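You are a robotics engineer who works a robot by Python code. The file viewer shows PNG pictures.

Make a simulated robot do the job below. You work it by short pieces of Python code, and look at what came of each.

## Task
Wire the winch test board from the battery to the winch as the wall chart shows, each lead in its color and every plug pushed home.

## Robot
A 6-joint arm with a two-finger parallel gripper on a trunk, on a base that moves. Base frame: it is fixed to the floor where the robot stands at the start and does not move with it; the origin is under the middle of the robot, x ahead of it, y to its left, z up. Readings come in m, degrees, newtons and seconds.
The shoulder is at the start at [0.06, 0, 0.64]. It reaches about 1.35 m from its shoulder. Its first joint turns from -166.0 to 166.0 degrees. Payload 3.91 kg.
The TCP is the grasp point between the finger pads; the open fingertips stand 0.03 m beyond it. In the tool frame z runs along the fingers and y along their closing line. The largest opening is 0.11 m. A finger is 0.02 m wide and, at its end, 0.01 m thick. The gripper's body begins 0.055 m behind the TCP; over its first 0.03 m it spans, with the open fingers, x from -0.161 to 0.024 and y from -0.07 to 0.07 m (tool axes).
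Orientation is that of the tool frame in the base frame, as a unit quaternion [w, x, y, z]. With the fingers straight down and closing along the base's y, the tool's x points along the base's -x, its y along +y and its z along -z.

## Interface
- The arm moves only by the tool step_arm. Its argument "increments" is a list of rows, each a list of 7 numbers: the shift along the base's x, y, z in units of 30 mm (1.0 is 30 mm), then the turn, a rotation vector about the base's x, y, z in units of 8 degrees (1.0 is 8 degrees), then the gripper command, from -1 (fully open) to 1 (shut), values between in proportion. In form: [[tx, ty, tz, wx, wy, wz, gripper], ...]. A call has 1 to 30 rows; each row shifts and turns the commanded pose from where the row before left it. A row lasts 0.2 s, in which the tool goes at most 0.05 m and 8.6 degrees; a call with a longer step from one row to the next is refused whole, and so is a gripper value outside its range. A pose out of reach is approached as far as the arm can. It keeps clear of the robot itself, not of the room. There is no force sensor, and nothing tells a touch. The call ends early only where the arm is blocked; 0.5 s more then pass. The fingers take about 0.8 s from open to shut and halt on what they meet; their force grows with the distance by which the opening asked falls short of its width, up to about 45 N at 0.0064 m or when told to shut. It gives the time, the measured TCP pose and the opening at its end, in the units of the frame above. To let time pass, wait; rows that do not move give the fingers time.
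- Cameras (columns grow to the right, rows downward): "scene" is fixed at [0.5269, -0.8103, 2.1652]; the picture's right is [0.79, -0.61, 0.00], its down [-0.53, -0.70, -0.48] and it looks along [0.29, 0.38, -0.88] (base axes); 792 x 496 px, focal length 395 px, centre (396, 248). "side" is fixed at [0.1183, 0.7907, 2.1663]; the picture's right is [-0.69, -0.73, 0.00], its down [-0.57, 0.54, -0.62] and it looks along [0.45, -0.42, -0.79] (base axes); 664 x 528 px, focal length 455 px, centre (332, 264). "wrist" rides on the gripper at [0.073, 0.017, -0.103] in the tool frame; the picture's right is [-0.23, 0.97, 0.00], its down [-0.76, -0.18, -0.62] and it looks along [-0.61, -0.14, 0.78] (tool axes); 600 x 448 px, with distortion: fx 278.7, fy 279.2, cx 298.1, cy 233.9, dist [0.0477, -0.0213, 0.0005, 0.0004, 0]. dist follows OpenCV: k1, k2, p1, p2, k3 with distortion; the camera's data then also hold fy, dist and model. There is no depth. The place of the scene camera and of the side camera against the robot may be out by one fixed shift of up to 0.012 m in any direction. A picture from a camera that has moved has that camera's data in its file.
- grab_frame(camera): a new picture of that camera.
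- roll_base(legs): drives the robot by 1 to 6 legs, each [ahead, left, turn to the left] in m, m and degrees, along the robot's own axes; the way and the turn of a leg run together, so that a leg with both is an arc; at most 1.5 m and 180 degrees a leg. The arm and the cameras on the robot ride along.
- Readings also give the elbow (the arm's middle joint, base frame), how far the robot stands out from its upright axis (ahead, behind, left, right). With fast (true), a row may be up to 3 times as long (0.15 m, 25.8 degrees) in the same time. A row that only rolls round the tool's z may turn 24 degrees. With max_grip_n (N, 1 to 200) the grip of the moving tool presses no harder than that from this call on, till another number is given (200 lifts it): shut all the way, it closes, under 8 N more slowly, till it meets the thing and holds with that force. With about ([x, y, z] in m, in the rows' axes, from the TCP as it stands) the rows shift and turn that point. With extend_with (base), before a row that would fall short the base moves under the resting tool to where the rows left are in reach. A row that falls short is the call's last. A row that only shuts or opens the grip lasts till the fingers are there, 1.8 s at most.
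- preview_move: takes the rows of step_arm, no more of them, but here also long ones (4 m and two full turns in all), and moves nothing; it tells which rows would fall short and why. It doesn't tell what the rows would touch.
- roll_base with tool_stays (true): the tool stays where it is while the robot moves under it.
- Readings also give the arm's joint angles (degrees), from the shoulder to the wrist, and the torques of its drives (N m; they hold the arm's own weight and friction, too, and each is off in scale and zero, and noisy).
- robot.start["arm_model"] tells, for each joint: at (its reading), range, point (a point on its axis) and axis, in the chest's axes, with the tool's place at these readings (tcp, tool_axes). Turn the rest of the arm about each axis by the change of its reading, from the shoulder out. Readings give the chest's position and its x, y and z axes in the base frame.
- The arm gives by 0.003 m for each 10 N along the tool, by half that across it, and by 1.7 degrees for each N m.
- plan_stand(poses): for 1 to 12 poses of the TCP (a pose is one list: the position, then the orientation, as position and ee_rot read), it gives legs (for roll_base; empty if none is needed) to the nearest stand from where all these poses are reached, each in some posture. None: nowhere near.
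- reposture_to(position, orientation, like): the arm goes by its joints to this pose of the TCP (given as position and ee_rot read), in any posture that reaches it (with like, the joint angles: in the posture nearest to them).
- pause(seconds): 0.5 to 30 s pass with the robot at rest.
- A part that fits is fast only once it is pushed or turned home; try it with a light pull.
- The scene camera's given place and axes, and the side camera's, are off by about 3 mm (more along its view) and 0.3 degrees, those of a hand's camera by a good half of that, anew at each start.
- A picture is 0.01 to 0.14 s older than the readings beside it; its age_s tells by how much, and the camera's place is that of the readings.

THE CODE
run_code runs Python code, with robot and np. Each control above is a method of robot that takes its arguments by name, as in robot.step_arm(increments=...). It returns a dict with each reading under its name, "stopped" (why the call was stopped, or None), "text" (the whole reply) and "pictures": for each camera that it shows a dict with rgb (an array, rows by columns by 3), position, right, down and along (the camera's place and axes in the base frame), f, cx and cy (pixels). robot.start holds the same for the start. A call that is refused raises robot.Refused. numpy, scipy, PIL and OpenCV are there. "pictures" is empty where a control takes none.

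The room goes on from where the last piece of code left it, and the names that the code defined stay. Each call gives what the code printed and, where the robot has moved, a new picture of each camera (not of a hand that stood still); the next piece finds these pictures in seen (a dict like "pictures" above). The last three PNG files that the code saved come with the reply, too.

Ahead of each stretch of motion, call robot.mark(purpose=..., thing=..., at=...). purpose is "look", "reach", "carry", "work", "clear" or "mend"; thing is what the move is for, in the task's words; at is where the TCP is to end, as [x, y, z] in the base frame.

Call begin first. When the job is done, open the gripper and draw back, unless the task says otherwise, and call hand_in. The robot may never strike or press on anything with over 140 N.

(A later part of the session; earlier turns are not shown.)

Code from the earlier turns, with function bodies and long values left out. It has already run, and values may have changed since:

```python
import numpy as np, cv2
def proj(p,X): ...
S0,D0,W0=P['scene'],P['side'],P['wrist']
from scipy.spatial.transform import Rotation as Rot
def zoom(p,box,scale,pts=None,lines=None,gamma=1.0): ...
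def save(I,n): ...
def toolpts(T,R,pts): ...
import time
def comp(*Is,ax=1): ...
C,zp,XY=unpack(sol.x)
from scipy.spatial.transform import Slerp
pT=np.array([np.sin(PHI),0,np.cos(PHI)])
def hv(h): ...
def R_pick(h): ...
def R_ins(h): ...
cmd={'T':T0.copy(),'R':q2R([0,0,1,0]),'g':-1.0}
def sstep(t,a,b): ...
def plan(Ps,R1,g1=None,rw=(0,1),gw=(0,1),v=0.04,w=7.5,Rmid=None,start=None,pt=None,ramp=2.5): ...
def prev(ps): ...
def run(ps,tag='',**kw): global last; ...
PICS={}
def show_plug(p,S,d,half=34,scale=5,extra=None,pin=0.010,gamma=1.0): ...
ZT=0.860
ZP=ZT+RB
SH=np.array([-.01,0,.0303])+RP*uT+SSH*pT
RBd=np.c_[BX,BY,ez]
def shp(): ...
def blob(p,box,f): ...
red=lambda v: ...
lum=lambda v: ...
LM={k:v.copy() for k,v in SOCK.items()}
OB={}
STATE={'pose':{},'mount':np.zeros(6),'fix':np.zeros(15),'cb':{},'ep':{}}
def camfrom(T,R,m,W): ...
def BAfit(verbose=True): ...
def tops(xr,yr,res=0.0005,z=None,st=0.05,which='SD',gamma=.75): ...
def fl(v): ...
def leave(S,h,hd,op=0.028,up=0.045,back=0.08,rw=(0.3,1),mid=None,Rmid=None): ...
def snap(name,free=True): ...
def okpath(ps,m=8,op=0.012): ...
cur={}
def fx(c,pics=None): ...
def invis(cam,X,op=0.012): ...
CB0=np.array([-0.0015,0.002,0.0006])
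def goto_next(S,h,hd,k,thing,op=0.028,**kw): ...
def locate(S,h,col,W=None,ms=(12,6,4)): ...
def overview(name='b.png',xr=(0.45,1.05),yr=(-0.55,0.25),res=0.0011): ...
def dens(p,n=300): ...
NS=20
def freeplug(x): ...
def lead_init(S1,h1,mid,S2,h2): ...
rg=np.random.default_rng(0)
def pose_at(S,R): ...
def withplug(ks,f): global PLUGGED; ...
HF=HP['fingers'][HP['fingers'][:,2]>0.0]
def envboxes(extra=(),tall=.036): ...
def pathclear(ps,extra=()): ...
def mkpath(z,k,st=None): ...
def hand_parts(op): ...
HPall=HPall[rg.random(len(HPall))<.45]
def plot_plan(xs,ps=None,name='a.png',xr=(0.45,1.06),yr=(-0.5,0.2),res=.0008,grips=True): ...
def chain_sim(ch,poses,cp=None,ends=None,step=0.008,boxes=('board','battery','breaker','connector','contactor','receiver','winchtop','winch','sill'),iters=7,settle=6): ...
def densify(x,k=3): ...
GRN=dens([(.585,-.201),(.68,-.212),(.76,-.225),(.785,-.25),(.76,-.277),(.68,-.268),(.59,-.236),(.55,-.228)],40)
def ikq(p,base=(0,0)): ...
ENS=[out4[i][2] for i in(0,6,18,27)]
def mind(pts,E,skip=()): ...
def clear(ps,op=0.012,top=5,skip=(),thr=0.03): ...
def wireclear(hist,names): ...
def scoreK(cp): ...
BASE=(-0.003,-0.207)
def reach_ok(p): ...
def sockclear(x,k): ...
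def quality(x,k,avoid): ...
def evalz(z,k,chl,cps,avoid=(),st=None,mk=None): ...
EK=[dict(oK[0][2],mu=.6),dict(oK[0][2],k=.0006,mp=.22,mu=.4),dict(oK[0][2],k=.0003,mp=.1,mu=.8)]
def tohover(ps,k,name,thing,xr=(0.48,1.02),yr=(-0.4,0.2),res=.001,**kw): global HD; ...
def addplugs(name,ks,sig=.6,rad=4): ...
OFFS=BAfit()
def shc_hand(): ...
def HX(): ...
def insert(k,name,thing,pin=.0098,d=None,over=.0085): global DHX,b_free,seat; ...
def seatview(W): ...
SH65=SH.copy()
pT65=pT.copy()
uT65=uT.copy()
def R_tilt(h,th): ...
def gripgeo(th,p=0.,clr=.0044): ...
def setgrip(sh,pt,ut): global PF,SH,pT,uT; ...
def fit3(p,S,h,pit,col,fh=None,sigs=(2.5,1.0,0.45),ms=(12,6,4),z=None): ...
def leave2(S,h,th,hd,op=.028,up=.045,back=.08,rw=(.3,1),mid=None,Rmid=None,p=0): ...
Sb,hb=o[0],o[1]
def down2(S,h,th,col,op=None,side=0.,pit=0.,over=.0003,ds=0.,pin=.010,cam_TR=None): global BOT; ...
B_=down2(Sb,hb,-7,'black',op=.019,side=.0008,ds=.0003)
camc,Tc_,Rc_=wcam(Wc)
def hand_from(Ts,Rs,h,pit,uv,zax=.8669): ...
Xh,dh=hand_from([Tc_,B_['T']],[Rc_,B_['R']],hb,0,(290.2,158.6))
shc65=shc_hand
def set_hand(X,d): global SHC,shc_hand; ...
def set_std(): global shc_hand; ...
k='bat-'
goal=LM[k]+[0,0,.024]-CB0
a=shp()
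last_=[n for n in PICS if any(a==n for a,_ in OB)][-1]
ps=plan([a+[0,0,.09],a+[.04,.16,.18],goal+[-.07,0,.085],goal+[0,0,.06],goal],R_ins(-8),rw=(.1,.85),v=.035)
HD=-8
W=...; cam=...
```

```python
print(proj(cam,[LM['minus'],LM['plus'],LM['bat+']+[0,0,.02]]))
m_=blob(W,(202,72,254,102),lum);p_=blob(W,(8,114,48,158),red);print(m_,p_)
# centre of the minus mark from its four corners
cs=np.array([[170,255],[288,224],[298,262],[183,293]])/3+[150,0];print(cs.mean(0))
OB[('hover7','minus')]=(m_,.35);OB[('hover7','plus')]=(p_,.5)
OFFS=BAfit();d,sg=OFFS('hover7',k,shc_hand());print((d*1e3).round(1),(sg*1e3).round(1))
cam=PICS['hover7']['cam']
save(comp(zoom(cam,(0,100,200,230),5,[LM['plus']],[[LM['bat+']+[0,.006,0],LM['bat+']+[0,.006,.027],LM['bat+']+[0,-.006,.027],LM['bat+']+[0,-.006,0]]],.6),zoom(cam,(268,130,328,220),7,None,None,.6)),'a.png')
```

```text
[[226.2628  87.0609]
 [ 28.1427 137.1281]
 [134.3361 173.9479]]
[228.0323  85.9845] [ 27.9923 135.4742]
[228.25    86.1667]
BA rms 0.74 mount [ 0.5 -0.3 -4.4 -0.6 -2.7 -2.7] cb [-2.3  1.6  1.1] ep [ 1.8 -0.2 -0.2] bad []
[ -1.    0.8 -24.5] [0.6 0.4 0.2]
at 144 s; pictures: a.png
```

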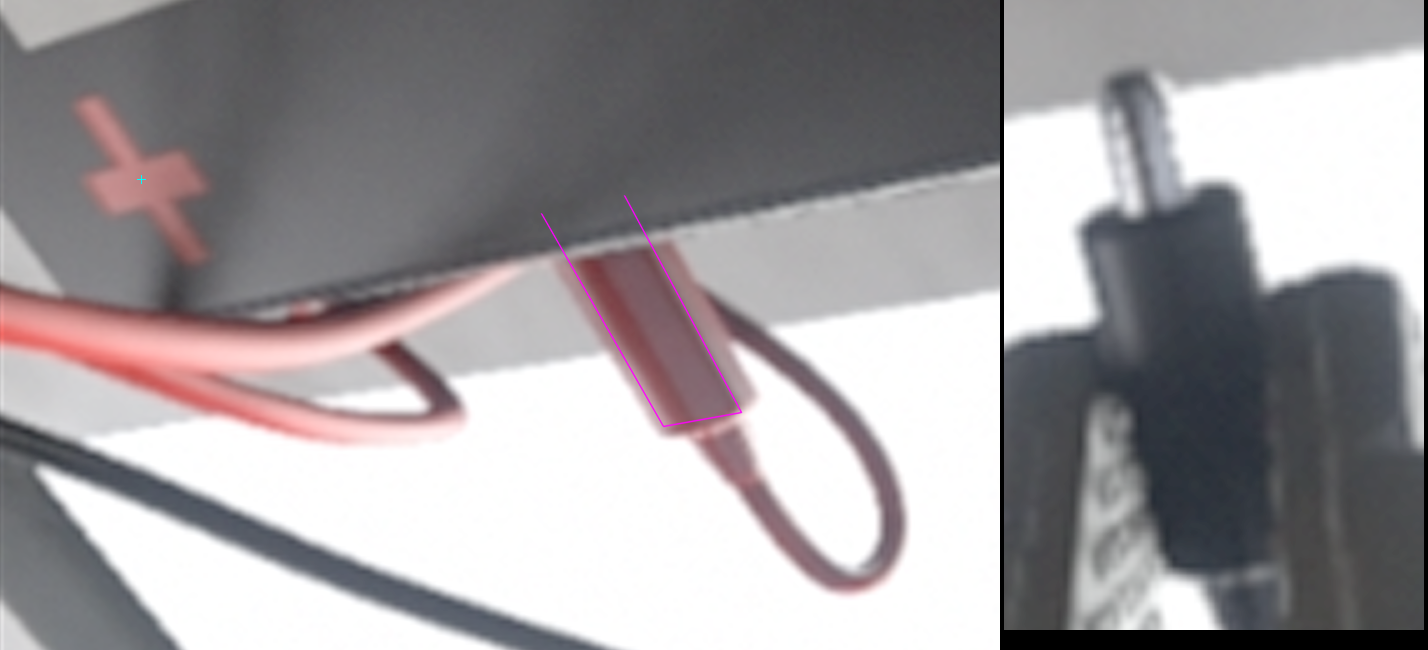

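```python
print(insert('bat-','hover7','black plug in battery minus',over=.0075))
```

```text
d [ -1.    0.8 -24.5]
half n 6 t 145.6 err mm [-1.5  2.7  2.7] deg [ 0.21 -0.24 -0.06] open 0.0112 q [-31.2, 16.4, 0.0, 96.9, -107.7, 40.8, 118.6] tq [0.62, -35.79, 1.05, -12.36, 0.95, 0.06, 0.3] 
lag 2.8
home n 4 t 146.6 err mm [-1.9  1.9  7.4] deg [ 0.25 -0.89  0.01] open 0.0112 q [-31.1, 16.6, 0.0, 97.4, -109.3, 41.0, 120.3] tq [2.22, -28.73, 1.24, -6.32, 2.33, -0.44, 0.09] 
gap 0.6
pull n 4 t 147.6 err mm [-1.6  3.3 -1.8] deg [ 0.09  0.51 -0.21] open 0.0112 q [-31.2, 16.5, 0.0, 96.9, -106.9, 40.6, 117.8] tq [-0.97, -47.52, 1.06, -20.7, -0.87, 0.8, 0.27] 
gap in pull -0.0
True
at 148 s; pictures: scene, wrist, side, a.png
```

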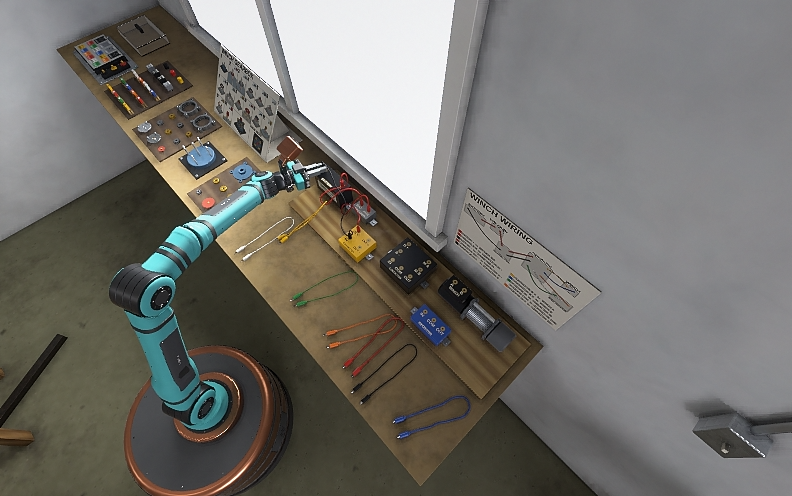

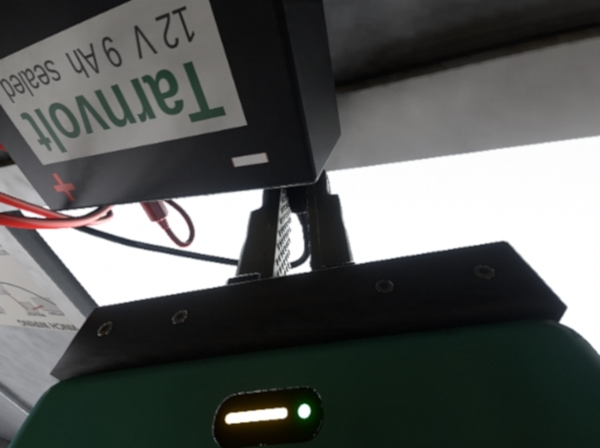

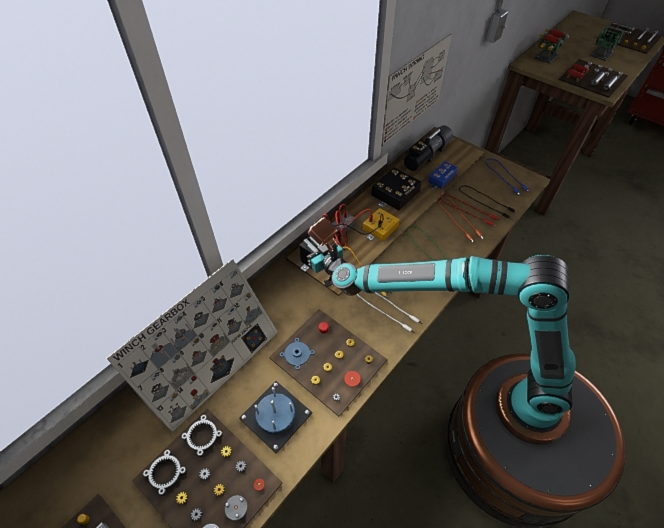

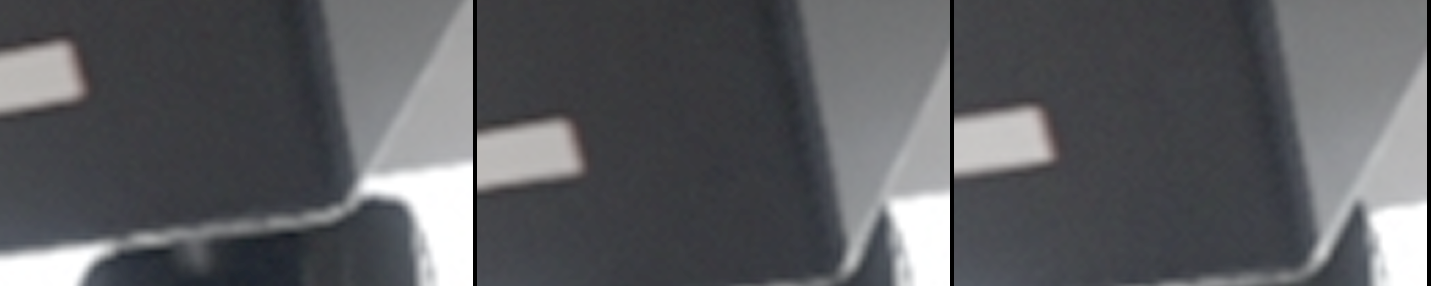

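```python
set_std()
save(tops((0.50,1.06),(-0.90,-0.12),.0009,st=.05,which='S'),'a.png')
save(tops((0.50,1.06),(-0.90,-0.12),.0009,st=.05,which='D'),'b.png')
print(NS,np.array(GRN).shape,HF.shape,HPall.shape)
import os; print(os.cpu_count())
```

```text
20 (40, 2) (200, 3) (819, 3)
2
at 148 s; pictures: a.png, b.png
```

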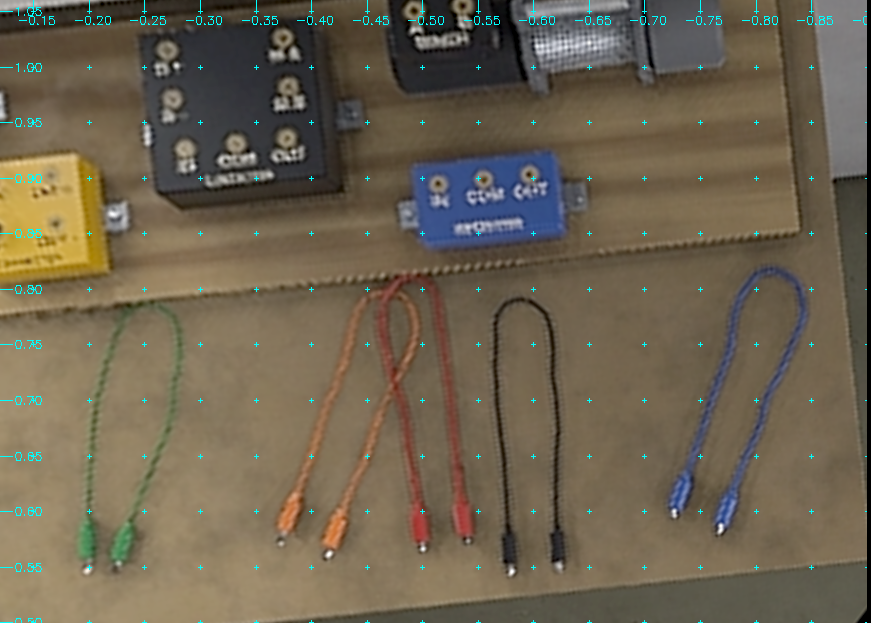

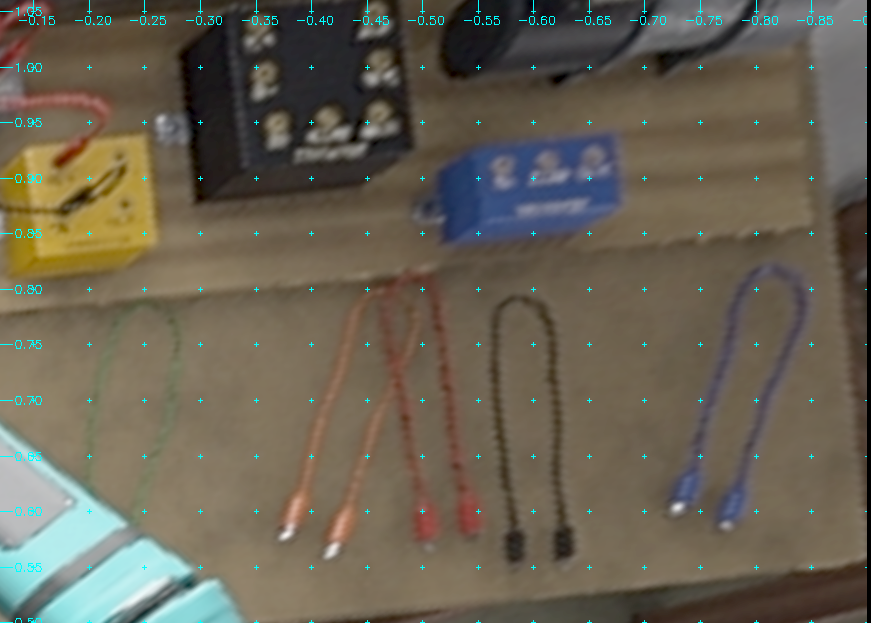

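```python
def hscan(k,ks,phis=(65,),hs=range(-60,71,10),op=.024):
    def f():
        for ph in phis:
            sh=SH65 if ph==65 else gripgeo(ph-90)[0]+[.001,0,.001];row=[]
            for hd in hs:
                R=R_tilt(hd,ph);p={'T':LM[k]-R@sh,'R':R,'g':0}
                c=[c for c in clear([p],op,6,thr=.025) if c[0][0]!='fingers' or c[0][1].startswith('plug') or c[1]<2];q=ikq(p,BASE)
                row.append('%d:%s%s'%(hd,'%d(%s/%s)'%(c[0][1],c[0][0][0][:3],c[0][0][1][-6:]) if c and c[0][1]<12 else 'ok','' if q and q[1]>12 else '!'))
            print(k,ph,' '.join(row))
    withplug(ks,f)
order=['out+','B+','out-','B-','MA','wA','MB','wB','IN','rIN','COM','rCOM','OUT','rOUT']
for i,k_ in enumerate(order): hscan(k_,order[:i],(65,76))
```

```text
out+ 65 -60:-5(fin/ug in+) -50:-4(fin/ug in+) -40:-2(fin/ug in-) -30:-3(fin/ug in-) -20:-5(fin/ug in-) -10:-4(fin/ug in-) 0:5(fin/ug in-)! 10:ok! 20:ok 30:ok 40:ok 50:ok 60:ok 70:ok
out+ 76 -60:-4(fin/ug in+) -50:-5(fin/ug in+) -40:-3(fin/ug in-) -30:-4(fin/ug in-) -20:-5(fin/ug in-) -10:-4(fin/ug in-) 0:5(fin/ug in-)! 10:6(cam/table) 20:6(cam/table) 30:6(cam/table) 40:6(cam/table) 50:-2(bod/tactor) 60:-2(bod/tactor) 70:-4(bod/tactor)
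B+ 65 -60:4(cam/nector) -50:-5(cam/nector) -40:-5(cam/nector) -30:-5(cam/nector) -20:-5(cam/nector) -10:11(cam/nector)! 0:ok! 10:ok 20:ok 30:6(cam/tactor) 40:-4(cam/tactor) 50:-16(cam/tactor) 60:-16(cam/tactor) 70:-8(cam/tactor)
B+ 76 -60:-2(bod/g out+) -50:-23(cam/nector) -40:-26(cam/nector) -30:-26(cam/nector) -20:-17(cam/nector) -10:9(cam/nector)! 0:7(cam/tactor)! 10:7(cam/tactor) 20:3(cam/tactor) 30:-4(cam/tactor) 40:-14(cam/tactor) 50:-26(cam/tactor) 60:-26(cam/tactor) 70:-20(cam/tactor)
out- 65 -60:-4(fin/ug in-) -50:-5(fin/ug in-) -40:-1(fin/ug in-) -30:6(fin/ug in-) -20:ok -10:ok 0:ok! 10:ok! 20:ok 30:ok 40:ok 50:ok 60:ok 70:ok
out- 76 -60:-4(fin/ug in-) -50:-5(fin/ug in-) -40:-2(fin/ug in-) -30:6(cam/table) -20:6(cam/table) -10:6(cam/table) 0:6(cam/table)! 10:6(cam/table) 20:6(cam/table) 30:6(cam/table) 40:6(cam/table) 50:6(cam/table) 60:6(cam/table) 70:-2(cam/board)
B- 65 -60:-5(cam/nector) -50:-5(cam/nector) -40:-5(cam/nector) -30:-5(cam/nector) -20:-5(cam/nector) -10:ok! 0:ok! 10:ok 20:ok 30:ok 40:ok 50:ok 60:1(cam/tactor) 70:-1(cam/tactor)
B- 76 -60:-26(cam/nector) -50:-26(cam/nector) -40:-26(cam/nector) -30:-23(cam/nector) -20:-6(cam/nector) -10:ok! 0:ok! 10:ok 20:ok 30:ok 40:ok 50:11(bod/tactor) 60:-5(cam/tactor) 70:-10(cam/tactor)
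MA 65 -60:-5(bod/lug B+) -50:-4(cam/tactor) -40:-16(cam/tactor) -30:-15(cam/tactor) -20:-8(cam/tactor) -10:3(cam/tactor)! 0:ok 10:ok 20:ok 30:0(bod/winch) 40:-4(bod/winch) 50:-11(bod/nchtop) 60:-18(bod/nchtop) 70:-18(bod/nchtop)
MA 76 -60:-5(bod/lug B+) -50:-14(cam/tactor) -40:-26(cam/tactor) -30:-26(cam/tactor) -20:-18(cam/tactor)! -10:-7(cam/tactor)! 0:3(cam/tactor) 10:7(cam/tactor) 20:6(cam/tactor) 30:-1(bod/winch) 40:-13(bod/winch) 50:-20(cam/ceiver) 60:-23(bod/nchtop) 70:-27(bod/nchtop)
wA 65 -60:ok -50:ok -40:ok -30:ok -20:ok -10:ok 0:ok 10:ok 20:ok 30:ok 40:ok 50:ok 60:ok 70:8(cam/winch)
wA 76 -60:4(cam/tactor) -50:4(cam/tactor) -40:4(cam/tactor) -30:4(cam/tactor) -20:8(cam/tactor)! -10:ok! 0:ok 10:ok 20:ok 30:ok 40:ok 50:ok 60:ok 70:1(cam/winch)
MB 65 -60:-5(bod/lug B-) -50:-3(bod/lug B-) -40:-1(cam/tactor) -30:ok -20:ok! -10:ok! 0:ok 10:ok 20:ok 30:ok 40:0(cam/ceiver) 50:-3(cam/ceiver) 60:-4(bod/winch) 70:-11(bod/nchtop)
MB 76 -60:-5(bod/lug B-) -50:-10(cam/tactor) -40:-9(cam/tactor) -30:4(cam/tactor) -20:ok! -10:ok! 0:ok 10:ok 20:ok 30:ok 40:-4(cam/ceiver) 50:-24(cam/ceiver) 60:-24(cam/ceiver) 70:-24(cam/ceiver)
wB 65 -60:-3(fin/lug wA) -50:-2(fin/lug wA) -40:-6(fin/lug wA) -30:-2(fin/lug wA) -20:1(fin/lug wA) -10:4(fin/lug wA) 0:8(fin/lug wA) 10:ok 20:ok 30:ok 40:ok 50:ok 60:ok 70:8(cam/winch)
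wB 76 -60:-3(cam/lug MB) -50:-3(fin/lug wA) -40:-4(fin/lug wA) -30:-2(fin/lug wA)! -20:1(fin/lug wA)! -10:4(fin/lug wA) 0:9(fin/lug wA) 10:ok 20:ok 30:ok 40:ok 50:ok 60:ok 70:1(cam/winch)
IN 65 -60:-5(cam/nector) -50:-5(cam/nector) -40:-4(cam/nector) -30:ok -20:ok -10:ok! 0:ok! 10:ok 20:ok 30:ok 40:ok 50:ok 60:ok 70:ok
IN 76 -60:-26(cam/nector) -50:-24(cam/nector) -40:-14(cam/nector) -30:2(cam/nector) -20:ok -10:ok! 0:ok 10:ok 20:ok 30:ok 40:ok 50:ok 60:ok 70:ok
rIN 65 -60:8(bod/tactor) -50:ok -40:ok -30:ok! -20:ok! -10:ok 0:ok 10:ok 20:ok 30:ok 40:ok 50:ok 60:ok 70:ok
rIN 76 -60:-6(bod/tactor) -50:-3(cam/board) -40:2(cam/table) -30:2(cam/table) -20:2(cam/table)! -10:2(cam/table) 0:2(cam/table) 10:2(cam/table) 20:2(cam/table) 30:2(cam/table) 40:2(cam/table) 50:2(cam/table) 60:2(cam/table) 70:-3(cam/board)
COM 65 -60:-5(cam/nector) -50:-3(cam/nector) -40:-4(fin/lug IN) -30:0(fin/lug IN) -20:3(fin/lug IN) -10:7(fin/lug IN)! 0:10(fin/lug IN) 10:ok 20:ok 30:ok 40:ok 50:ok 60:6(cam/ceiver) 70:0(cam/ceiver)
COM 76 -60:-24(cam/nector) -50:-18(cam/nector) -40:-4(fin/lug IN) -30:-1(fin/lug IN) -20:3(fin/lug IN) -10:7(fin/lug IN)! 0:10(fin/lug IN) 10:ok 20:ok 30:ok 40:ok 50:ok 60:2(cam/ceiver) 70:-19(cam/ceiver)
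rCOM 65 -60:-3(fin/ug rIN) -50:-3(fin/ug rIN) -40:-5(fin/ug rIN) -30:-3(fin/ug rIN)! -20:-1(fin/ug rIN)! -10:2(fin/ug rIN) 0:6(fin/ug rIN) 10:ok 20:11(fin/ug rIN) 30:11(fin/ug rIN) 40:ok 50:ok 60:ok 70:ok
rCOM 76 -60:-3(cam/board) -50:-4(fin/ug rIN) -40:-5(fin/ug rIN) -30:-3(fin/ug rIN) -20:0(fin/ug rIN)! -10:2(cam/table) 0:2(cam/table) 10:2(cam/table) 20:2(cam/table) 30:2(cam/table) 40:2(cam/table) 50:2(cam/table) 60:2(cam/table) 70:-3(cam/board)
OUT 65 -60:-3(fin/ug COM) -50:-3(fin/ug COM) -40:-3(fin/ug COM) -30:0(fin/ug COM) -20:3(fin/ug COM)! -10:7(fin/ug COM)! 0:10(fin/ug COM) 10:ok 20:ok 30:ok 40:ok 50:8(cam/ceiver) 60:-3(cam/ceiver) 70:-3(cam/ceiver)
OUT 76 -60:-4(fin/ug COM) -50:-3(fin/ug COM) -40:-4(fin/ug COM) -30:0(fin/ug COM) -20:3(fin/ug COM) -10:7(fin/ug COM)! 0:11(fin/ug COM) 10:ok 20:ok 30:ok 40:11(bod/ug rIN) 50:-1(bod/ug rIN) 60:-17(cam/ceiver) 70:-24(cam/ceiver)
rOUT 65 -60:-3(fin/g rCOM) -50:-3(fin/g rCOM) -40:-5(fin/g rCOM) -30:-3(fin/g rCOM)! -20:0(fin/g rCOM)! -10:3(fin/g rCOM) 0:6(fin/g rCOM) 10:ok 20:ok 30:ok 40:ok 50:ok 60:ok 70:ok
rOUT 76 -60:-3(cam/board) -50:-4(fin/g rCOM) -40:-4(fin/g rCOM) -30:-3(fin/g rCOM)! -20:0(fin/g rCOM)! -10:2(cam/table) 0:2(cam/table) 10:2(cam/table) 20:2(cam/table) 30:2(cam/table) 40:2(cam/table) 50:2(cam/table) 60:2(cam/table) 70:-3(cam/board)
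at 148 s; pictures: none, as the robot has not moved
```

```python
LEADS={'R3':((.571,-.498),5,[(.67,-.486),(.70,-.479),(.75,-.466),(.785,-.464),(.805,-.473),(.813,-.490),(.808,-.507),(.785,-.516),(.73,-.522),(.67,-.530)],(.574,-.539),4),
'orange':((.583,-.376),-16,[(.68,-.406),(.72,-.420),(.77,-.436),(.793,-.450),(.799,-.468),(.79,-.486),(.765,-.494),(.73,-.482),(.69,-.464),(.66,-.451)],(.569,-.418),-18),
'green':((.556,-.197),-3,[(.65,-.203),(.72,-.212),(.77,-.225),(.787,-.243),(.786,-.262),(.77,-.277),(.73,-.280),(.68,-.271),(.64,-.256)],(.558,-.227),-15),
'K2':((.551,-.580),3,[(.65,-.572),(.72,-.567),(.765,-.566),(.787,-.576),(.79,-.592),(.782,-.610),(.755,-.618),(.70,-.621),(.64,-.622)],(.553,-.623),1),
'blue':((.603,-.728),-16,[(.69,-.755),(.73,-.769),(.78,-.781),(.808,-.795),(.818,-.815),(.81,-.835),(.785,-.843),(.745,-.828),(.70,-.808),(.67,-.797)],(.588,-.770),-17)}
def trace(n):
    a,h1,mid,b,h2=LEADS[n];a=np.r_[a,ZP];b=np.r_[b,ZP]
    return dens(np.array([a-hv(h1)*.01,a+hv(h1)*.036]+[[*m,ZT+.002] if len(m)==2 else m for m in mid]+[b+hv(h2)*.036,b-hv(h2)*.01]),90)
def start_of(n,side):
    a,h1,mid,b,h2=LEADS[n]
    if side=='R': a,h1,mid,b,h2=b,h2,mid[::-1],a,h1
    a=np.r_[a,ZP];b=np.r_[b,ZP];return lead_init(a,h1,mid,b,h2),pose_at(a,R_pick(h1))
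HBOX=np.array([[-.024,.024,-.056,.056,-.11,-.055],[-.163,-.10,-.03,.04,-.135,-.062],[-.11,-.03,-.01,.015,-.14,-.10],[.057,.097,-.002,.036,-.13,-.092]])
def wire_hand(P_,T,R):
    q=(P_-T)@R;d=np.maximum(HBOX[None,:,0::2]-q[:,None],q[:,None]-HBOX[None,:,1::2])
    return (np.sqrt((np.maximum(d,0)**2).sum(2))+np.minimum(d.max(2),0)).min()
HPs=np.concatenate([hand_parts(.02)[n][::2] for n in('housing','body','camera')])
def grasp2(x,ks,others,ths=(-25,-19,-14),raised=None):
    S,h,pit=freeplug(x);ub=(x[-1]@RBd)[0];ur=((x[-1]+hv(h)*.027)@RBd)[0];onb=min(ub,ur)>0.765 and x[-1][2]>ZP+.005
    S=np.array([S[0],S[1],ZP+(.008 if onb else 0)]);E=envboxes(ks);best=(-1,0);Pw=densify(x[:-3],2)
    if raised is not None: Pw=np.r_[Pw,raised]
    for j,th in enumerate(ths):
        R=R_tilt(h,th);T=S-R@gripgeo(th)[0];m=min(mind(toolpts(T,R,HPs),E,('board',)),wire_hand(Pw,T,R)+.006,.03)-.002*j
        if m>best[0]: best=(m,th,T,R)
    m,th,T,R=best;m=min(m,mind(toolpts(T,R,HF),E,('board',) if onb else ())+.008)
    m=min(m,min(ub,ur)-.765) if onb else min(m,.758-max(ub,ur))
    m=min(m,ub-.48,.04-max(0,abs(pit)-3)*.003)
    if len(others): m=min(m,np.linalg.norm(others[:,:2]-(S+hv(h)*.017)[:2],axis=1).min()-.012)
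    q=ikq({'T':T,'R':R},BASE)
    if q is None or q[1]>111 or abs(h)>150: m=min(m,0)
    return m,th
def dragpen(hist,others):
    if not len(others): return 0
    p=0
    for a,b in zip(hist[:-1],hist[1:]):
        if b[-2,2]<ZP+.012 and np.linalg.norm(others[:,:2]-b[-2,:2],axis=1).min()<.012: p+=np.linalg.norm(b[-2,:2]-a[-2,:2])
    return p
def eval2(z,k,k2,ch,cps,others,st,ths,mk=None,raised=None):
    ps=(mk or mkpath)(z,k,st);pc=pathclear(ps[1::2]+ps[-1:]);fin=pose_at(LM[k],ps[-1]['R']);pc=min(pc,pathclear([fin])+.004)
    if pc<.010: return -0.1+pc,None,ps,pc
    qs=[ikq(p,BASE) for p in ps[1::2]]
    if any(q is None or q[1]>111 for q in qs): return -0.12,None,ps,0
    xs=[];gs=[];ex=.004*sum(q[1]<10 for q in qs)
    for cp in cps:
        x,_,hist=chain_sim(ch,[dict(st)]+ps+[fin],cp,step=.016,iters=5,settle=10);xs.append(x)
        gs.append(min(grasp2(x,[k],others,ths,raised)[0],sockclear(x,k)+.002,min((H[-1]@RBd)[0] for H in hist)-.44)-min(.012,.2*dragpen(hist,others)))
        if gs[-1]<-.012: gs+=[gs[-1]]*(len(cps)-len(gs));break
    g=(np.mean(gs)+np.min(gs))/2;return g-.0003*len(ps)-ex,xs,ps,g
def search2(f,lo,hi,secs,n0=50,seeds=(),out=None,show=3):
    out=list(out or []);t=time.time();lo=np.array(lo,float);hi=np.array(hi,float);seeds=list(seeds)
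    while time.time()-t<secs:
        if seeds: z=np.array(seeds.pop(),float)
        elif sum(o[2] is not None for o in out)<n0 and len(out)<5*n0: z=rg.uniform(lo,hi)
        else: z=np.clip(sorted(out,key=lambda o:-o[0])[rg.integers(6)][1]+rg.normal(0,.10,len(lo))*(hi-lo),lo,hi)
        sc_,xs,ps,g=f(z);out.append((sc_,z,xs,ps,g))
    out.sort(key=lambda o:-o[0]);print('n',len(out))
    for o in out[:show]: print(' ',round(o[0],3),round(o[4],3),len(o[3]),o[1].round(2),[freeplug(x) for x in o[2] or []])
    return out
CPS=[ENS[0],dict(EK[1]),dict(ENS[2])]
oth=np.concatenate([trace(n) for n in('orange','green','K2')])
lo=[.5,-.6,.9,.55,-.5,.95,-30,-10,18];hi=[.75,-.25,1.35,.9,-.1,1.3,80,65,55]
RES={}
for side in 'LR':
    ch,st=start_of('R3',side)
    RES[side]=search2(lambda z:eval2(z,'out+','B+',ch,CPS,oth,st,(-25,-19,-14)),lo,hi,100)
```

```text
L 0.441
n 291
  -0.005 0.002 22 [ 0.75 -0.46  0.98  0.81 -0.32  0.95 54.61 45.88 21.02] [(array([ 0.698, -0.461,  0.865]), 37, 0), (array([ 0.666, -0.495,  0.866]), 46, -1), (array([ 0.702, -0.464,  0.865]), 39, 0)]
  -0.005 0.001 21 [ 0.73 -0.49  0.98  0.76 -0.35  1.01 46.06 31.73 22.72] [(array([ 0.698, -0.458,  0.865]), 36, 0), (array([ 0.666, -0.494,  0.866]), 46, -1), (array([ 0.693, -0.443,  0.865]), 33, 0)]
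  -0.005 0.0 18 [ 0.71 -0.45  0.95  0.77 -0.38  0.96 23.67 29.08 23.28] [(array([ 0.702, -0.468,  0.865]), 38, 0), (array([ 0.665, -0.495,  0.866]), 45, -1), (array([ 0.701, -0.462,  0.865]), 39, 0)]
L 0.441
n 239
  0.013 0.021 28 [ 0.64 -0.54  1.01  0.55 -0.35  1.26 73.83 64.   49.56] [(array([ 0.644, -0.357,  0.866]), 57, -1), (array([ 0.655, -0.371,  0.866]), 54, -1), (array([ 0.67 , -0.325,  0.866]), 60, 0)]
  0.012 0.021 28 [ 0.61 -0.51  0.97  0.55 -0.33  1.28 74.11 65.   52.76] [(array([ 0.639, -0.353,  0.866]), 56, -1), (array([ 0.649, -0.367,  0.866]), 53, -1), (array([ 0.664, -0.324,  0.866]), 59, 0)]
  0.012 0.021 28 [ 0.66 -0.54  0.92  0.55 -0.32  1.3  71.88 65.   55.  ] [(array([ 0.643, -0.359,  0.866]), 57, -1), (array([ 0.658, -0.37 ,  0.866]), 55, -1), (array([ 0.668, -0.329,  0.866]), 60, 0)]
at 148 s; pictures: none, as the robot has not moved
```

```python
ch,st=start_of('R3','R')
lo=[.48,-.6,.9,.48,-.5,.95,-30,-10,18];hi=[.75,-.25,1.4,.9,-.05,1.4,85,65,55]
RES['R']=search2(lambda z:eval2(z,'out+','B+',ch,CPS,oth,st,(-25,-19,-14)),lo,hi,110,out=RES['R'],show=4)
chL,stL=start_of('R3','L')
RES['L2']=search2(lambda z:eval2(z,'out+','B+',chL,CPS,oth,stL,(-25,-19,-14)),[.48,-.6,1.0,.48,-.5,1.15,-30,-10,18],hi,110,seeds=[RES['R'][0][1]],n0=25)
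def plot2(xs,ps,names,name='a.png',xr=(0.45,1.06),yr=(-0.7,0.0),res=.0009,hist=None):
    I=plot_plan(xs,ps,name,xr,yr,res)
    px=lambda X:np.c_[(yr[1]-np.array(X)[:,1])/res,(xr[1]-np.array(X)[:,0])/res].round().astype(np.int32)
    for n in names: cv2.polylines(I,[px(trace(n))],False,(255,255,0),1)
    if hist is not None:
        for H in hist: cv2.line(I,tuple(px(H[-2:])[0].tolist()),tuple(px(H[-2:])[1].tolist()),(255,0,255) if H[-1,2]>ZP+.012 else (0,0,0),1)
    save(I,name)
o=RES['R'][0];x,_,hist=chain_sim(ch,[st]+o[3]+[pose_at(LM['out+'],o[3][-1]['R'])],CPS[0],step=.012)
plot2(o[2],o[3],['orange','green','K2'],hist=hist);print(np.array([p['T']+p['R']@SH for p in o[3]])[::3].round(2))
```

```text
L 0.441
n 508
  0.013 0.021 28 [ 0.59 -0.56  0.91  0.49 -0.26  1.3  73.2  65.   53.07] [(array([ 0.628, -0.345,  0.866]), 53, -1), (array([ 0.638, -0.357,  0.866]), 52, -1), (array([ 0.652, -0.316,  0.866]), 55, 0)]
  0.013 0.021 29 [ 0.59 -0.57  0.96  0.5  -0.27  1.26 75.54 65.   51.7 ] [(array([ 0.632, -0.349,  0.866]), 54, -1), (array([ 0.64 , -0.36 ,  0.866]), 52, 0), (array([ 0.655, -0.316,  0.866]), 56, 0)]
  0.013 0.021 29 [ 0.54 -0.58  0.95  0.52 -0.26  1.29 75.21 64.01 55.  ] [(array([ 0.626, -0.342,  0.866]), 52, 0), (array([ 0.629, -0.357,  0.866]), 50, -1), (array([ 0.649, -0.314,  0.866]), 55, 0)]
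  0.013 0.021 28 [ 0.66 -0.58  0.9   0.53 -0.33  1.32 74.31 58.3  55.  ] [(array([ 0.641, -0.354,  0.866]), 57, -1), (array([ 0.652, -0.373,  0.866]), 55, -1), (array([ 0.666, -0.325,  0.866]), 60, 0)]
L 0.441
n 295
  -0.011 -0.003 27 [ 0.52 -0.54  1.06  0.52 -0.23  1.29 63.09 44.99 41.91] [(array([ 0.751, -0.311,  0.866]), 13, 4), (array([ 0.676, -0.39 ,  0.866]), 39, -1), (array([ 0.759, -0.29 ,  0.866]), 7, 5)]
  -0.011 -0.004 24 [ 0.6  -0.47  1.02  0.48 -0.29  1.35 43.08 23.35 55.  ] [(array([ 0.761, -0.306,  0.866]), 13, 5), (array([ 0.685, -0.396,  0.866]), 45, -1), (array([ 0.759, -0.291,  0.866]), 9, 5)]
  -0.011 -0.003 27 [ 0.52 -0.57  1.06  0.54 -0.21  1.27 62.81 44.19 45.01] [(array([ 0.753, -0.311,  0.866]), 13, 4), (array([ 0.675, -0.388,  0.866]), 37, -1), (array([ 0.759, -0.289,  0.866]), 7, 5)]
[[ 0.58 -0.54  0.87]
 [ 0.58 -0.51  0.93]
 [ 0.58 -0.48  0.98]
 [ 0.59 -0.44  1.02]
 [ 0.6  -0.4   1.04]
 [ 0.62 -0.37  1.06]
 [ 0.69 -0.29  1.08]
 [ 0.77 -0.23  1.04]
 [ 0.85 -0.2   0.99]
 [ 0.89 -0.19  0.94]]
at 148 s; pictures: a.png
```

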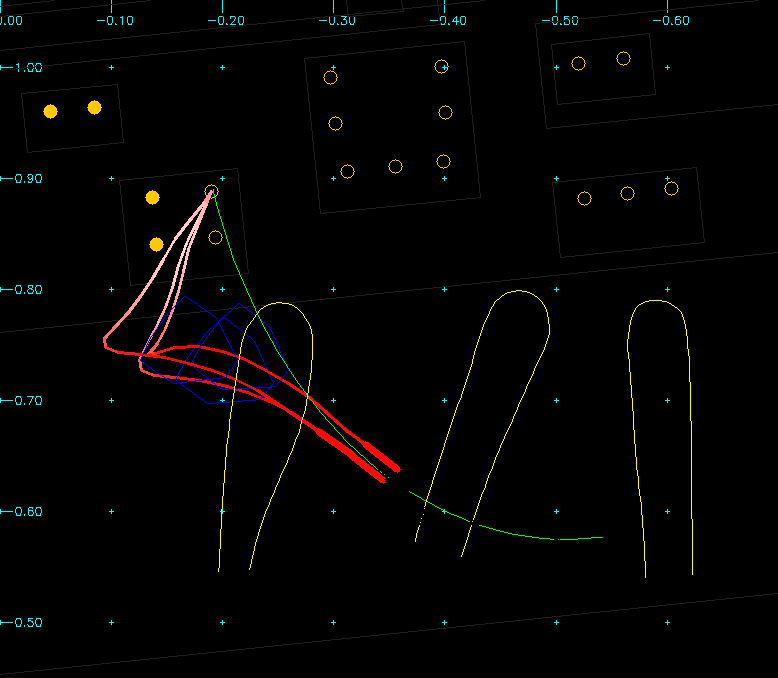

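```python
from scipy.interpolate import BSpline
def bsp(P_,t):
    P_=np.array(P_,float);n=len(P_);kk=min(3,n-1);return BSpline(np.r_[[0]*kk,np.linspace(0,1,n-kk+1),[1]*kk],P_,kk)(t)
def planS(Ps,R1,g1=None,rw=(0,1),gw=(0,1),v=0.04,w=7.5,Rmid=None,start=None,pt=None,ramp=2.5):
    """like plan, on a cubic B-spline, with the turn spread by way length"""
    st=start or cmd;pt=SH if pt is None else pt
    X=bsp([st['T']+st['R']@pt]+list(Ps),np.linspace(0,1,400));s=np.r_[0,np.cumsum(np.linalg.norm(np.diff(X,axis=0),axis=1))];s/=s[-1]
    Rs=[st['R']]+([Rmid] if Rmid is not None else [])+[R1];sl=Slerp(np.linspace(0,1,len(Rs)),Rot.from_matrix(np.array(Rs)))
    def pose(t):
        Q=sl(sstep(t,*rw));return np.array([np.interp(t,s,X[:,i]) for i in range(3)]).T-Q.apply(pt),Q
    t=np.linspace(0,1,400);T,Q=pose(t)
    m=np.maximum(np.linalg.norm(np.diff(T,axis=0),axis=1)/v,np.degrees((Q[1:]*Q[:-1].inv()).magnitude())/w)+1e-9
    M=np.r_[0,np.cumsum(m)];tot=M[-1];n=int(np.ceil(tot+ramp)) if tot>ramp else max(1,int(np.ceil(2*np.sqrt(tot*ramp))))
    k=np.arange(n)+.5;r=min(ramp,n/2);vel=np.minimum(1,np.minimum(k,n-k)/r)
    tt=np.clip(np.interp(np.cumsum(vel)/vel.sum()*tot,M,t),0,1);tt[-1]=1;T,Q=pose(tt);g1=st['g'] if g1 is None else g1
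    G=st['g']+(g1-st['g'])*np.clip((tt-gw[0])/(gw[1]-gw[0]),0,1)
    return [{'T':T[i],'R':Q[i].as_matrix(),'g':float(G[i])} for i in range(n)]
def mk3(z,k,st=None):
    st=st or cmd;goal=LM[k]+[0,0,.024]-CB0;a=st['T']+st['R']@SH
    return planS([a+[0,0,.06],z[0:3],z[3:6],z[6:9],goal+[0,0,.05],goal],R_ins(z[11]),Rmid=R_tilt(z[9],z[10]),rw=(0.02,.9),v=.042,start=st)
def dragpen(hist,others):
    if not len(others): return 0
    p=0
    for a,b in zip(hist[:-1],hist[1:]):
        if b[-2,2]<ZP+.012 and np.linalg.norm(others[:,:2]-b[-2,:2],axis=1).min()<.014: p+=np.linalg.norm(b[-2,:2]-a[-2,:2])
    return p
def eval2(z,k,k2,ch,cps,others,st,ths,mk=None,raised=None,wd=.6):
    ps=(mk or mkpath)(z,k,st);pc=pathclear(ps[1::2]+ps[-1:]);fin=pose_at(LM[k],ps[-1]['R']);pc=min(pc,pathclear([fin])+.004)
    if pc<.010: return -0.1+pc,None,ps,pc
    qs=[ikq(p,BASE) for p in ps[1::2]]
    if any(q is None or q[1]>111 for q in qs): return -0.12,None,ps,0
    xs=[];gs=[];ex=.004*sum(q[1]<10 for q in qs)
    for cp in cps:
        x,_,hist=chain_sim(ch,[dict(st)]+ps+[fin],cp,step=.016,iters=5,settle=10);xs.append(x)
        gs.append(min(grasp2(x,[k],others,ths,raised)[0],sockclear(x,k)+.002,min((H[-1]@RBd)[0] for H in hist if H[-1,2]<.9)-.45)-min(.03,wd*dragpen(hist,others)))
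        if gs[-1]<-.012: gs+=[gs[-1]]*(len(cps)-len(gs));break
    g=(np.mean(gs)+np.min(gs))/2;return g-.0003*len(ps)-ex,xs,ps,g
lo=[.52,-.62,1.1,.48,-.45,1.1,.6,-.42,.98,-30,-10,18];hi=[.72,-.42,1.4,.75,-.2,1.42,.85,-.15,1.25,70,65,55]
for side in 'LR':
    ch,st=start_of('R3',side)
    RES[side+'3']=search2(lambda z:eval2(z,'out+','B+',ch,CPS,oth,st,(-25,-19,-14),mk3),lo,hi,140,n0=35)
```

```text
L 0.441
n 509
  -0.002 0.007 30 [ 0.52 -0.51  1.16  0.51 -0.45  1.32  0.73 -0.36  1.22 43.2  53.65 54.04] [(array([ 0.809, -0.304,  0.874]), 30, -1), (array([ 0.698, -0.368,  0.866]), 38, -1), (array([ 0.807, -0.295,  0.874]), 23, -2)]
  -0.003 0.006 30 [ 0.52 -0.56  1.14  0.53 -0.42  1.37  0.77 -0.39  1.18 42.3  50.34 55.  ] [(array([ 0.816, -0.316,  0.874]), 31, -2), (array([ 0.712, -0.371,  0.866]), 41, -1), (array([ 0.818, -0.307,  0.874]), 28, -2)]
  -0.003 0.005 28 [ 0.52 -0.5   1.1   0.48 -0.4   1.32  0.77 -0.34  1.2  23.14 44.97 54.09] [(array([ 0.811, -0.304,  0.873]), 32, 1), (array([ 0.704, -0.362,  0.866]), 37, -1), (array([ 0.81 , -0.294,  0.874]), 24, -2)]
L 0.441
n 372
  0.006 0.015 30 [ 0.64 -0.47  1.22  0.6  -0.28  1.31  0.6  -0.2   1.03 62.14 43.09 41.04] [(array([ 0.65 , -0.165,  0.865]), 26, 1), (array([ 0.612, -0.311,  0.866]), 47, -1), (array([ 0.652, -0.176,  0.865]), 29, 1)]
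  0.006 0.015 29 [ 0.58 -0.48  1.15  0.61 -0.25  1.32  0.64 -0.17  1.03 63.79 42.52 51.7 ] [(array([ 0.644, -0.139,  0.865]), 19, 1), (array([ 0.607, -0.299,  0.866]), 44, -1), (array([ 0.644, -0.152,  0.865]), 22, 1)]
  0.006 0.015 31 [ 0.69 -0.48  1.21  0.58 -0.25  1.29  0.61 -0.22  1.02 64.54 61.34 43.6 ] [(array([ 0.658, -0.164,  0.865]), 26, 1), (array([ 0.607, -0.306,  0.866]), 45, -1), (array([ 0.657, -0.174,  0.865]), 28, 1)]
at 148 s; pictures: none, as the robot has not moved
```

```python
def plot2(xs,ps,names,name='a.png',xr=(0.45,1.06),yr=(-0.7,0.0),res=.0009,hists=(),grips=True):
    I=plot_plan(xs,ps,name,xr,yr,res,grips);I[(I.sum(2)==0)]=110
    px=lambda X:np.c_[(yr[1]-np.array(X)[:,1])/res,(xr[1]-np.array(X)[:,0])/res].round().astype(np.int32)
    for n in names: cv2.polylines(I,[px(trace(n))],False,(255,255,0),1)
    for hist in hists:
        for H in hist: cv2.line(I,tuple(px(H[-2:])[0].tolist()),tuple(px(H[-2:])[1].tolist()),(255,0,255) if H[-2,2]>ZP+.012 else (0,0,0),1)
    if name: save(I,name)
    return I
ch,st=start_of('R3','R');o=RES['R3'][0];hs=[]
for cp in CPS[:2]:
    x,_,hist=chain_sim(ch,[st]+o[3]+[pose_at(LM['out+'],o[3][-1]['R'])],cp,step=.012);hs.append(hist)
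    for H in hist[::7]: print(H[0].round(2),H[10].round(2),freeplug(H))
    print()
plot2(o[2],o[3],['orange','green','K2'],hists=hs)
```

```text
L 0.441
[ 0.61 -0.54  0.87] [ 0.8  -0.49  0.86] (array([ 0.572, -0.5  ,  0.866]), 11, -1)
[ 0.62 -0.53  0.94] [ 0.8  -0.49  0.86] (array([ 0.573, -0.5  ,  0.866]), 15, -1)
[ 0.63 -0.51  1.01] [ 0.8  -0.48  0.89] (array([ 0.573, -0.501,  0.866]), 19, 0)
[ 0.64 -0.48  1.08] [ 0.79 -0.46  0.93] (array([ 0.573, -0.501,  0.865]), 21, 0)
[ 0.64 -0.45  1.15] [ 0.77 -0.42  0.99] (array([ 0.573, -0.501,  0.865]), 36, 21)
[ 0.64 -0.42  1.21] [ 0.74 -0.39  1.05] (array([ 0.593, -0.47 ,  0.868]), 47, 47)
[ 0.64 -0.38  1.26] [ 0.74 -0.34  1.12] (array([ 0.664, -0.345,  0.881]), 56, 81)
[ 0.62 -0.33  1.29] [ 0.73 -0.26  1.17] (array([ 0.664, -0.268,  0.926]), 77, 84)
[ 0.61 -0.27  1.27] [ 0.72 -0.19  1.16] (array([ 0.646, -0.202,  0.917]), 64, 84)
[ 0.61 -0.24  1.21] [ 0.71 -0.13  1.11] (array([ 0.637, -0.161,  0.871]), 60, 84)
[ 0.64 -0.22  1.15] [ 0.71 -0.06  1.09] (array([ 0.637, -0.159,  0.87 ]), 70, 67)
[ 0.68 -0.2   1.1 ] [ 0.72 -0.02  1.06] (array([ 0.639, -0.156,  0.868]), 64, 47)
[ 0.74 -0.2   1.06] [ 0.77 -0.02  1.02] (array([ 0.641, -0.157,  0.866]), 46, 29)
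[ 0.81 -0.19  1.04] [ 0.82 -0.02  0.98] (array([ 0.641, -0.157,  0.865]), 32, 16)
[ 0.87 -0.19  1.  ] [ 0.84 -0.03  0.94] (array([ 0.642, -0.157,  0.865]), 24, 5)
[ 0.89 -0.19  0.95] [ 0.85 -0.03  0.9 ] (array([ 0.642, -0.157,  0.865]), 22, 1)

[ 0.61 -0.54  0.87] [ 0.81 -0.49  0.87] (array([ 0.571, -0.498,  0.866]), 5, -1)
[ 0.62 -0.53  0.94] [ 0.81 -0.49  0.86] (array([ 0.571, -0.498,  0.866]), 5, -1)
[ 0.63 -0.51  1.01] [ 0.79 -0.51  0.87] (array([ 0.567, -0.5  ,  0.866]), 11, 0)
[ 0.64 -0.48  1.08] [ 0.78 -0.49  0.92] (array([ 0.563, -0.501,  0.866]), 16, -1)
[ 0.64 -0.45  1.15] [ 0.76 -0.45  0.98] (array([ 0.562, -0.502,  0.865]), 23, 1)
[ 0.64 -0.42  1.21] [ 0.72 -0.41  1.02] (array([ 0.563, -0.503,  0.865]), 43, 17)
[ 0.64 -0.38  1.26] [ 0.69 -0.37  1.07] (array([ 0.562, -0.448,  0.868]), 47, 46)
[ 0.62 -0.33  1.29] [ 0.68 -0.31  1.11] (array([ 0.617, -0.359,  0.87 ]), 70, 71)
[ 0.61 -0.27  1.27] [ 0.69 -0.25  1.1 ] (array([ 0.624, -0.326,  0.869]), 86, 55)
[ 0.61 -0.24  1.21] [ 0.7  -0.19  1.05] (array([ 0.624, -0.323,  0.866]), 90, 25)
[ 0.64 -0.22  1.15] [ 0.71 -0.14  0.99] (array([ 0.624, -0.322,  0.865]), 88, 7)
[ 0.68 -0.2   1.1 ] [ 0.71 -0.11  0.94] (array([ 0.624, -0.322,  0.865]), 82, 1)
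[ 0.74 -0.2   1.06] [ 0.73 -0.1   0.91] (array([ 0.622, -0.321,  0.866]), 73, -1)
[ 0.81 -0.19  1.04] [ 0.75 -0.11  0.89] (array([ 0.619, -0.318,  0.866]), 59, -1)
[ 0.87 -0.19  1.  ] [ 0.76 -0.11  0.88] (array([ 0.619, -0.316,  0.866]), 54, 0)
[ 0.89 -0.19  0.95] [ 0.75 -0.1   0.88] (array([ 0.619, -0.315,  0.866]), 51, -1)
at 148 s; pictures: a.png
```

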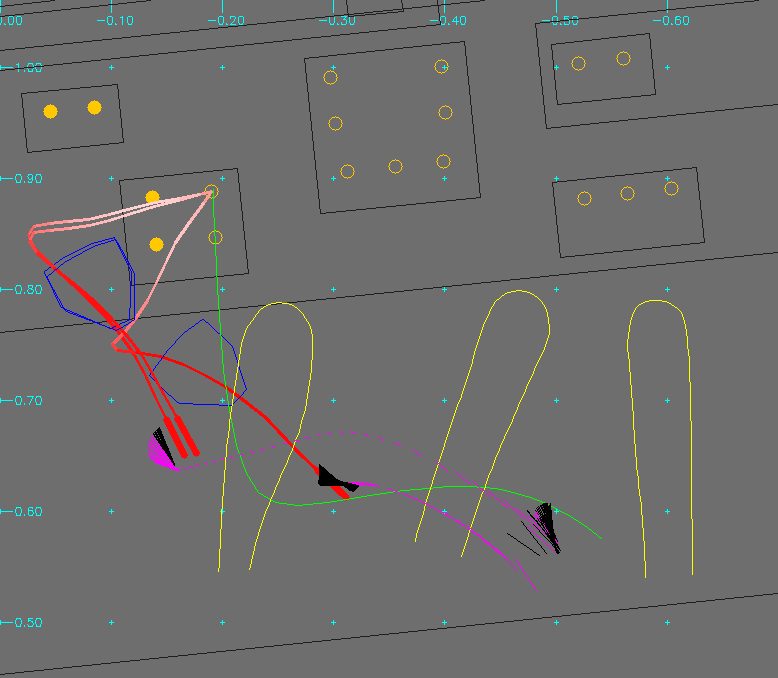

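```python
S3=np.array([.574,-.539,ZP])
p0,ps=leave(S3,4,HD,.028,mid=[np.array([.58,-.2,1.08])],rw=(.12,.9))
print(np.array([p['T']+p['R']@SH for p in ps])[::2].round(3),[ikq(p,BASE)[:2] for p in ps[::2]])
print(goto_next(S3,4,HD,'battery minus','right-hand plug of the third red lead',op=.028,mid=[np.array([.58,-.2,1.08])],rw=(.12,.9)))
S_,h_,e,cam,T,R=locate(S3,4,'red');print(S_,h_,e)
save(comp(show_plug(cam,S_,hv(h_),36,6),cur['wrist']['rgb']),'a.png')
u,v=proj(C['S'],[.92,.03,.95])[0];u2,v2=proj(C['D'],[.92,.03,.95])[0]
save(comp(zoom(fx('S'),(u-50,v-45,u+55,v+65),6,gamma=.65),zoom(fx('D'),(u2-50,v2-50,u2+60,v2+60),6,gamma=.55)),'b.png')
```

```text
[[ 0.92   0.137  0.975]
 [ 0.861  0.131  0.996]
 [ 0.8    0.085  1.014]
 [ 0.755  0.024  1.023]
 [ 0.715 -0.044  1.028]
 [ 0.679 -0.118  1.028]
 [ 0.648 -0.193  1.024]
 [ 0.622 -0.269  1.015]
 [ 0.6   -0.345  1.003]
 [ 0.583 -0.419  0.984]
 [ 0.572 -0.492  0.957]
 [ 0.574 -0.54   0.918]] [(21, 40), (15, 41), (8, 38), (2, 42), (0, 54), (-1, 67), (0, 81), (3, 92), (6, 100), (10, 105), (13, 107), (16, 103)]
24 [(('fingers', 'plug bat-'), 7, 0), (('fingers', 'battery'), 10, 0)] at grip [(('fingers', 'table'), 0, 0), (('housing', 'table'), 19, 0)]
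open n 1 t 148.2 err mm [-2.4  1.9 -0.2] deg [ 0.08  0.42 -0.21] open 0.0283 q [-31.3, 16.4, 0.0, 96.9, -106.6, 40.6, 117.6] tq [-0.55, -43.99, 0.97, -20.21, -0.76, 0.54, 0.32] 
pre n 24 t 154.3 err mm [-0.5  0.4  2.2] deg [-0.08  0.2  -0.11] open 0.0283 q [27.2, 11.4, 0.0, 92.4, -13.0, 97.6, -30.7] tq [-1.02, -38.34, 0.7, -19.45, -0.06, 0.25, 0.37] 
True
[ 0.5789 -0.5397  0.866 ] 8.058230899544714 0.27634956639037045
at 154 s; pictures: scene, wrist, side, a.png, b.png
```

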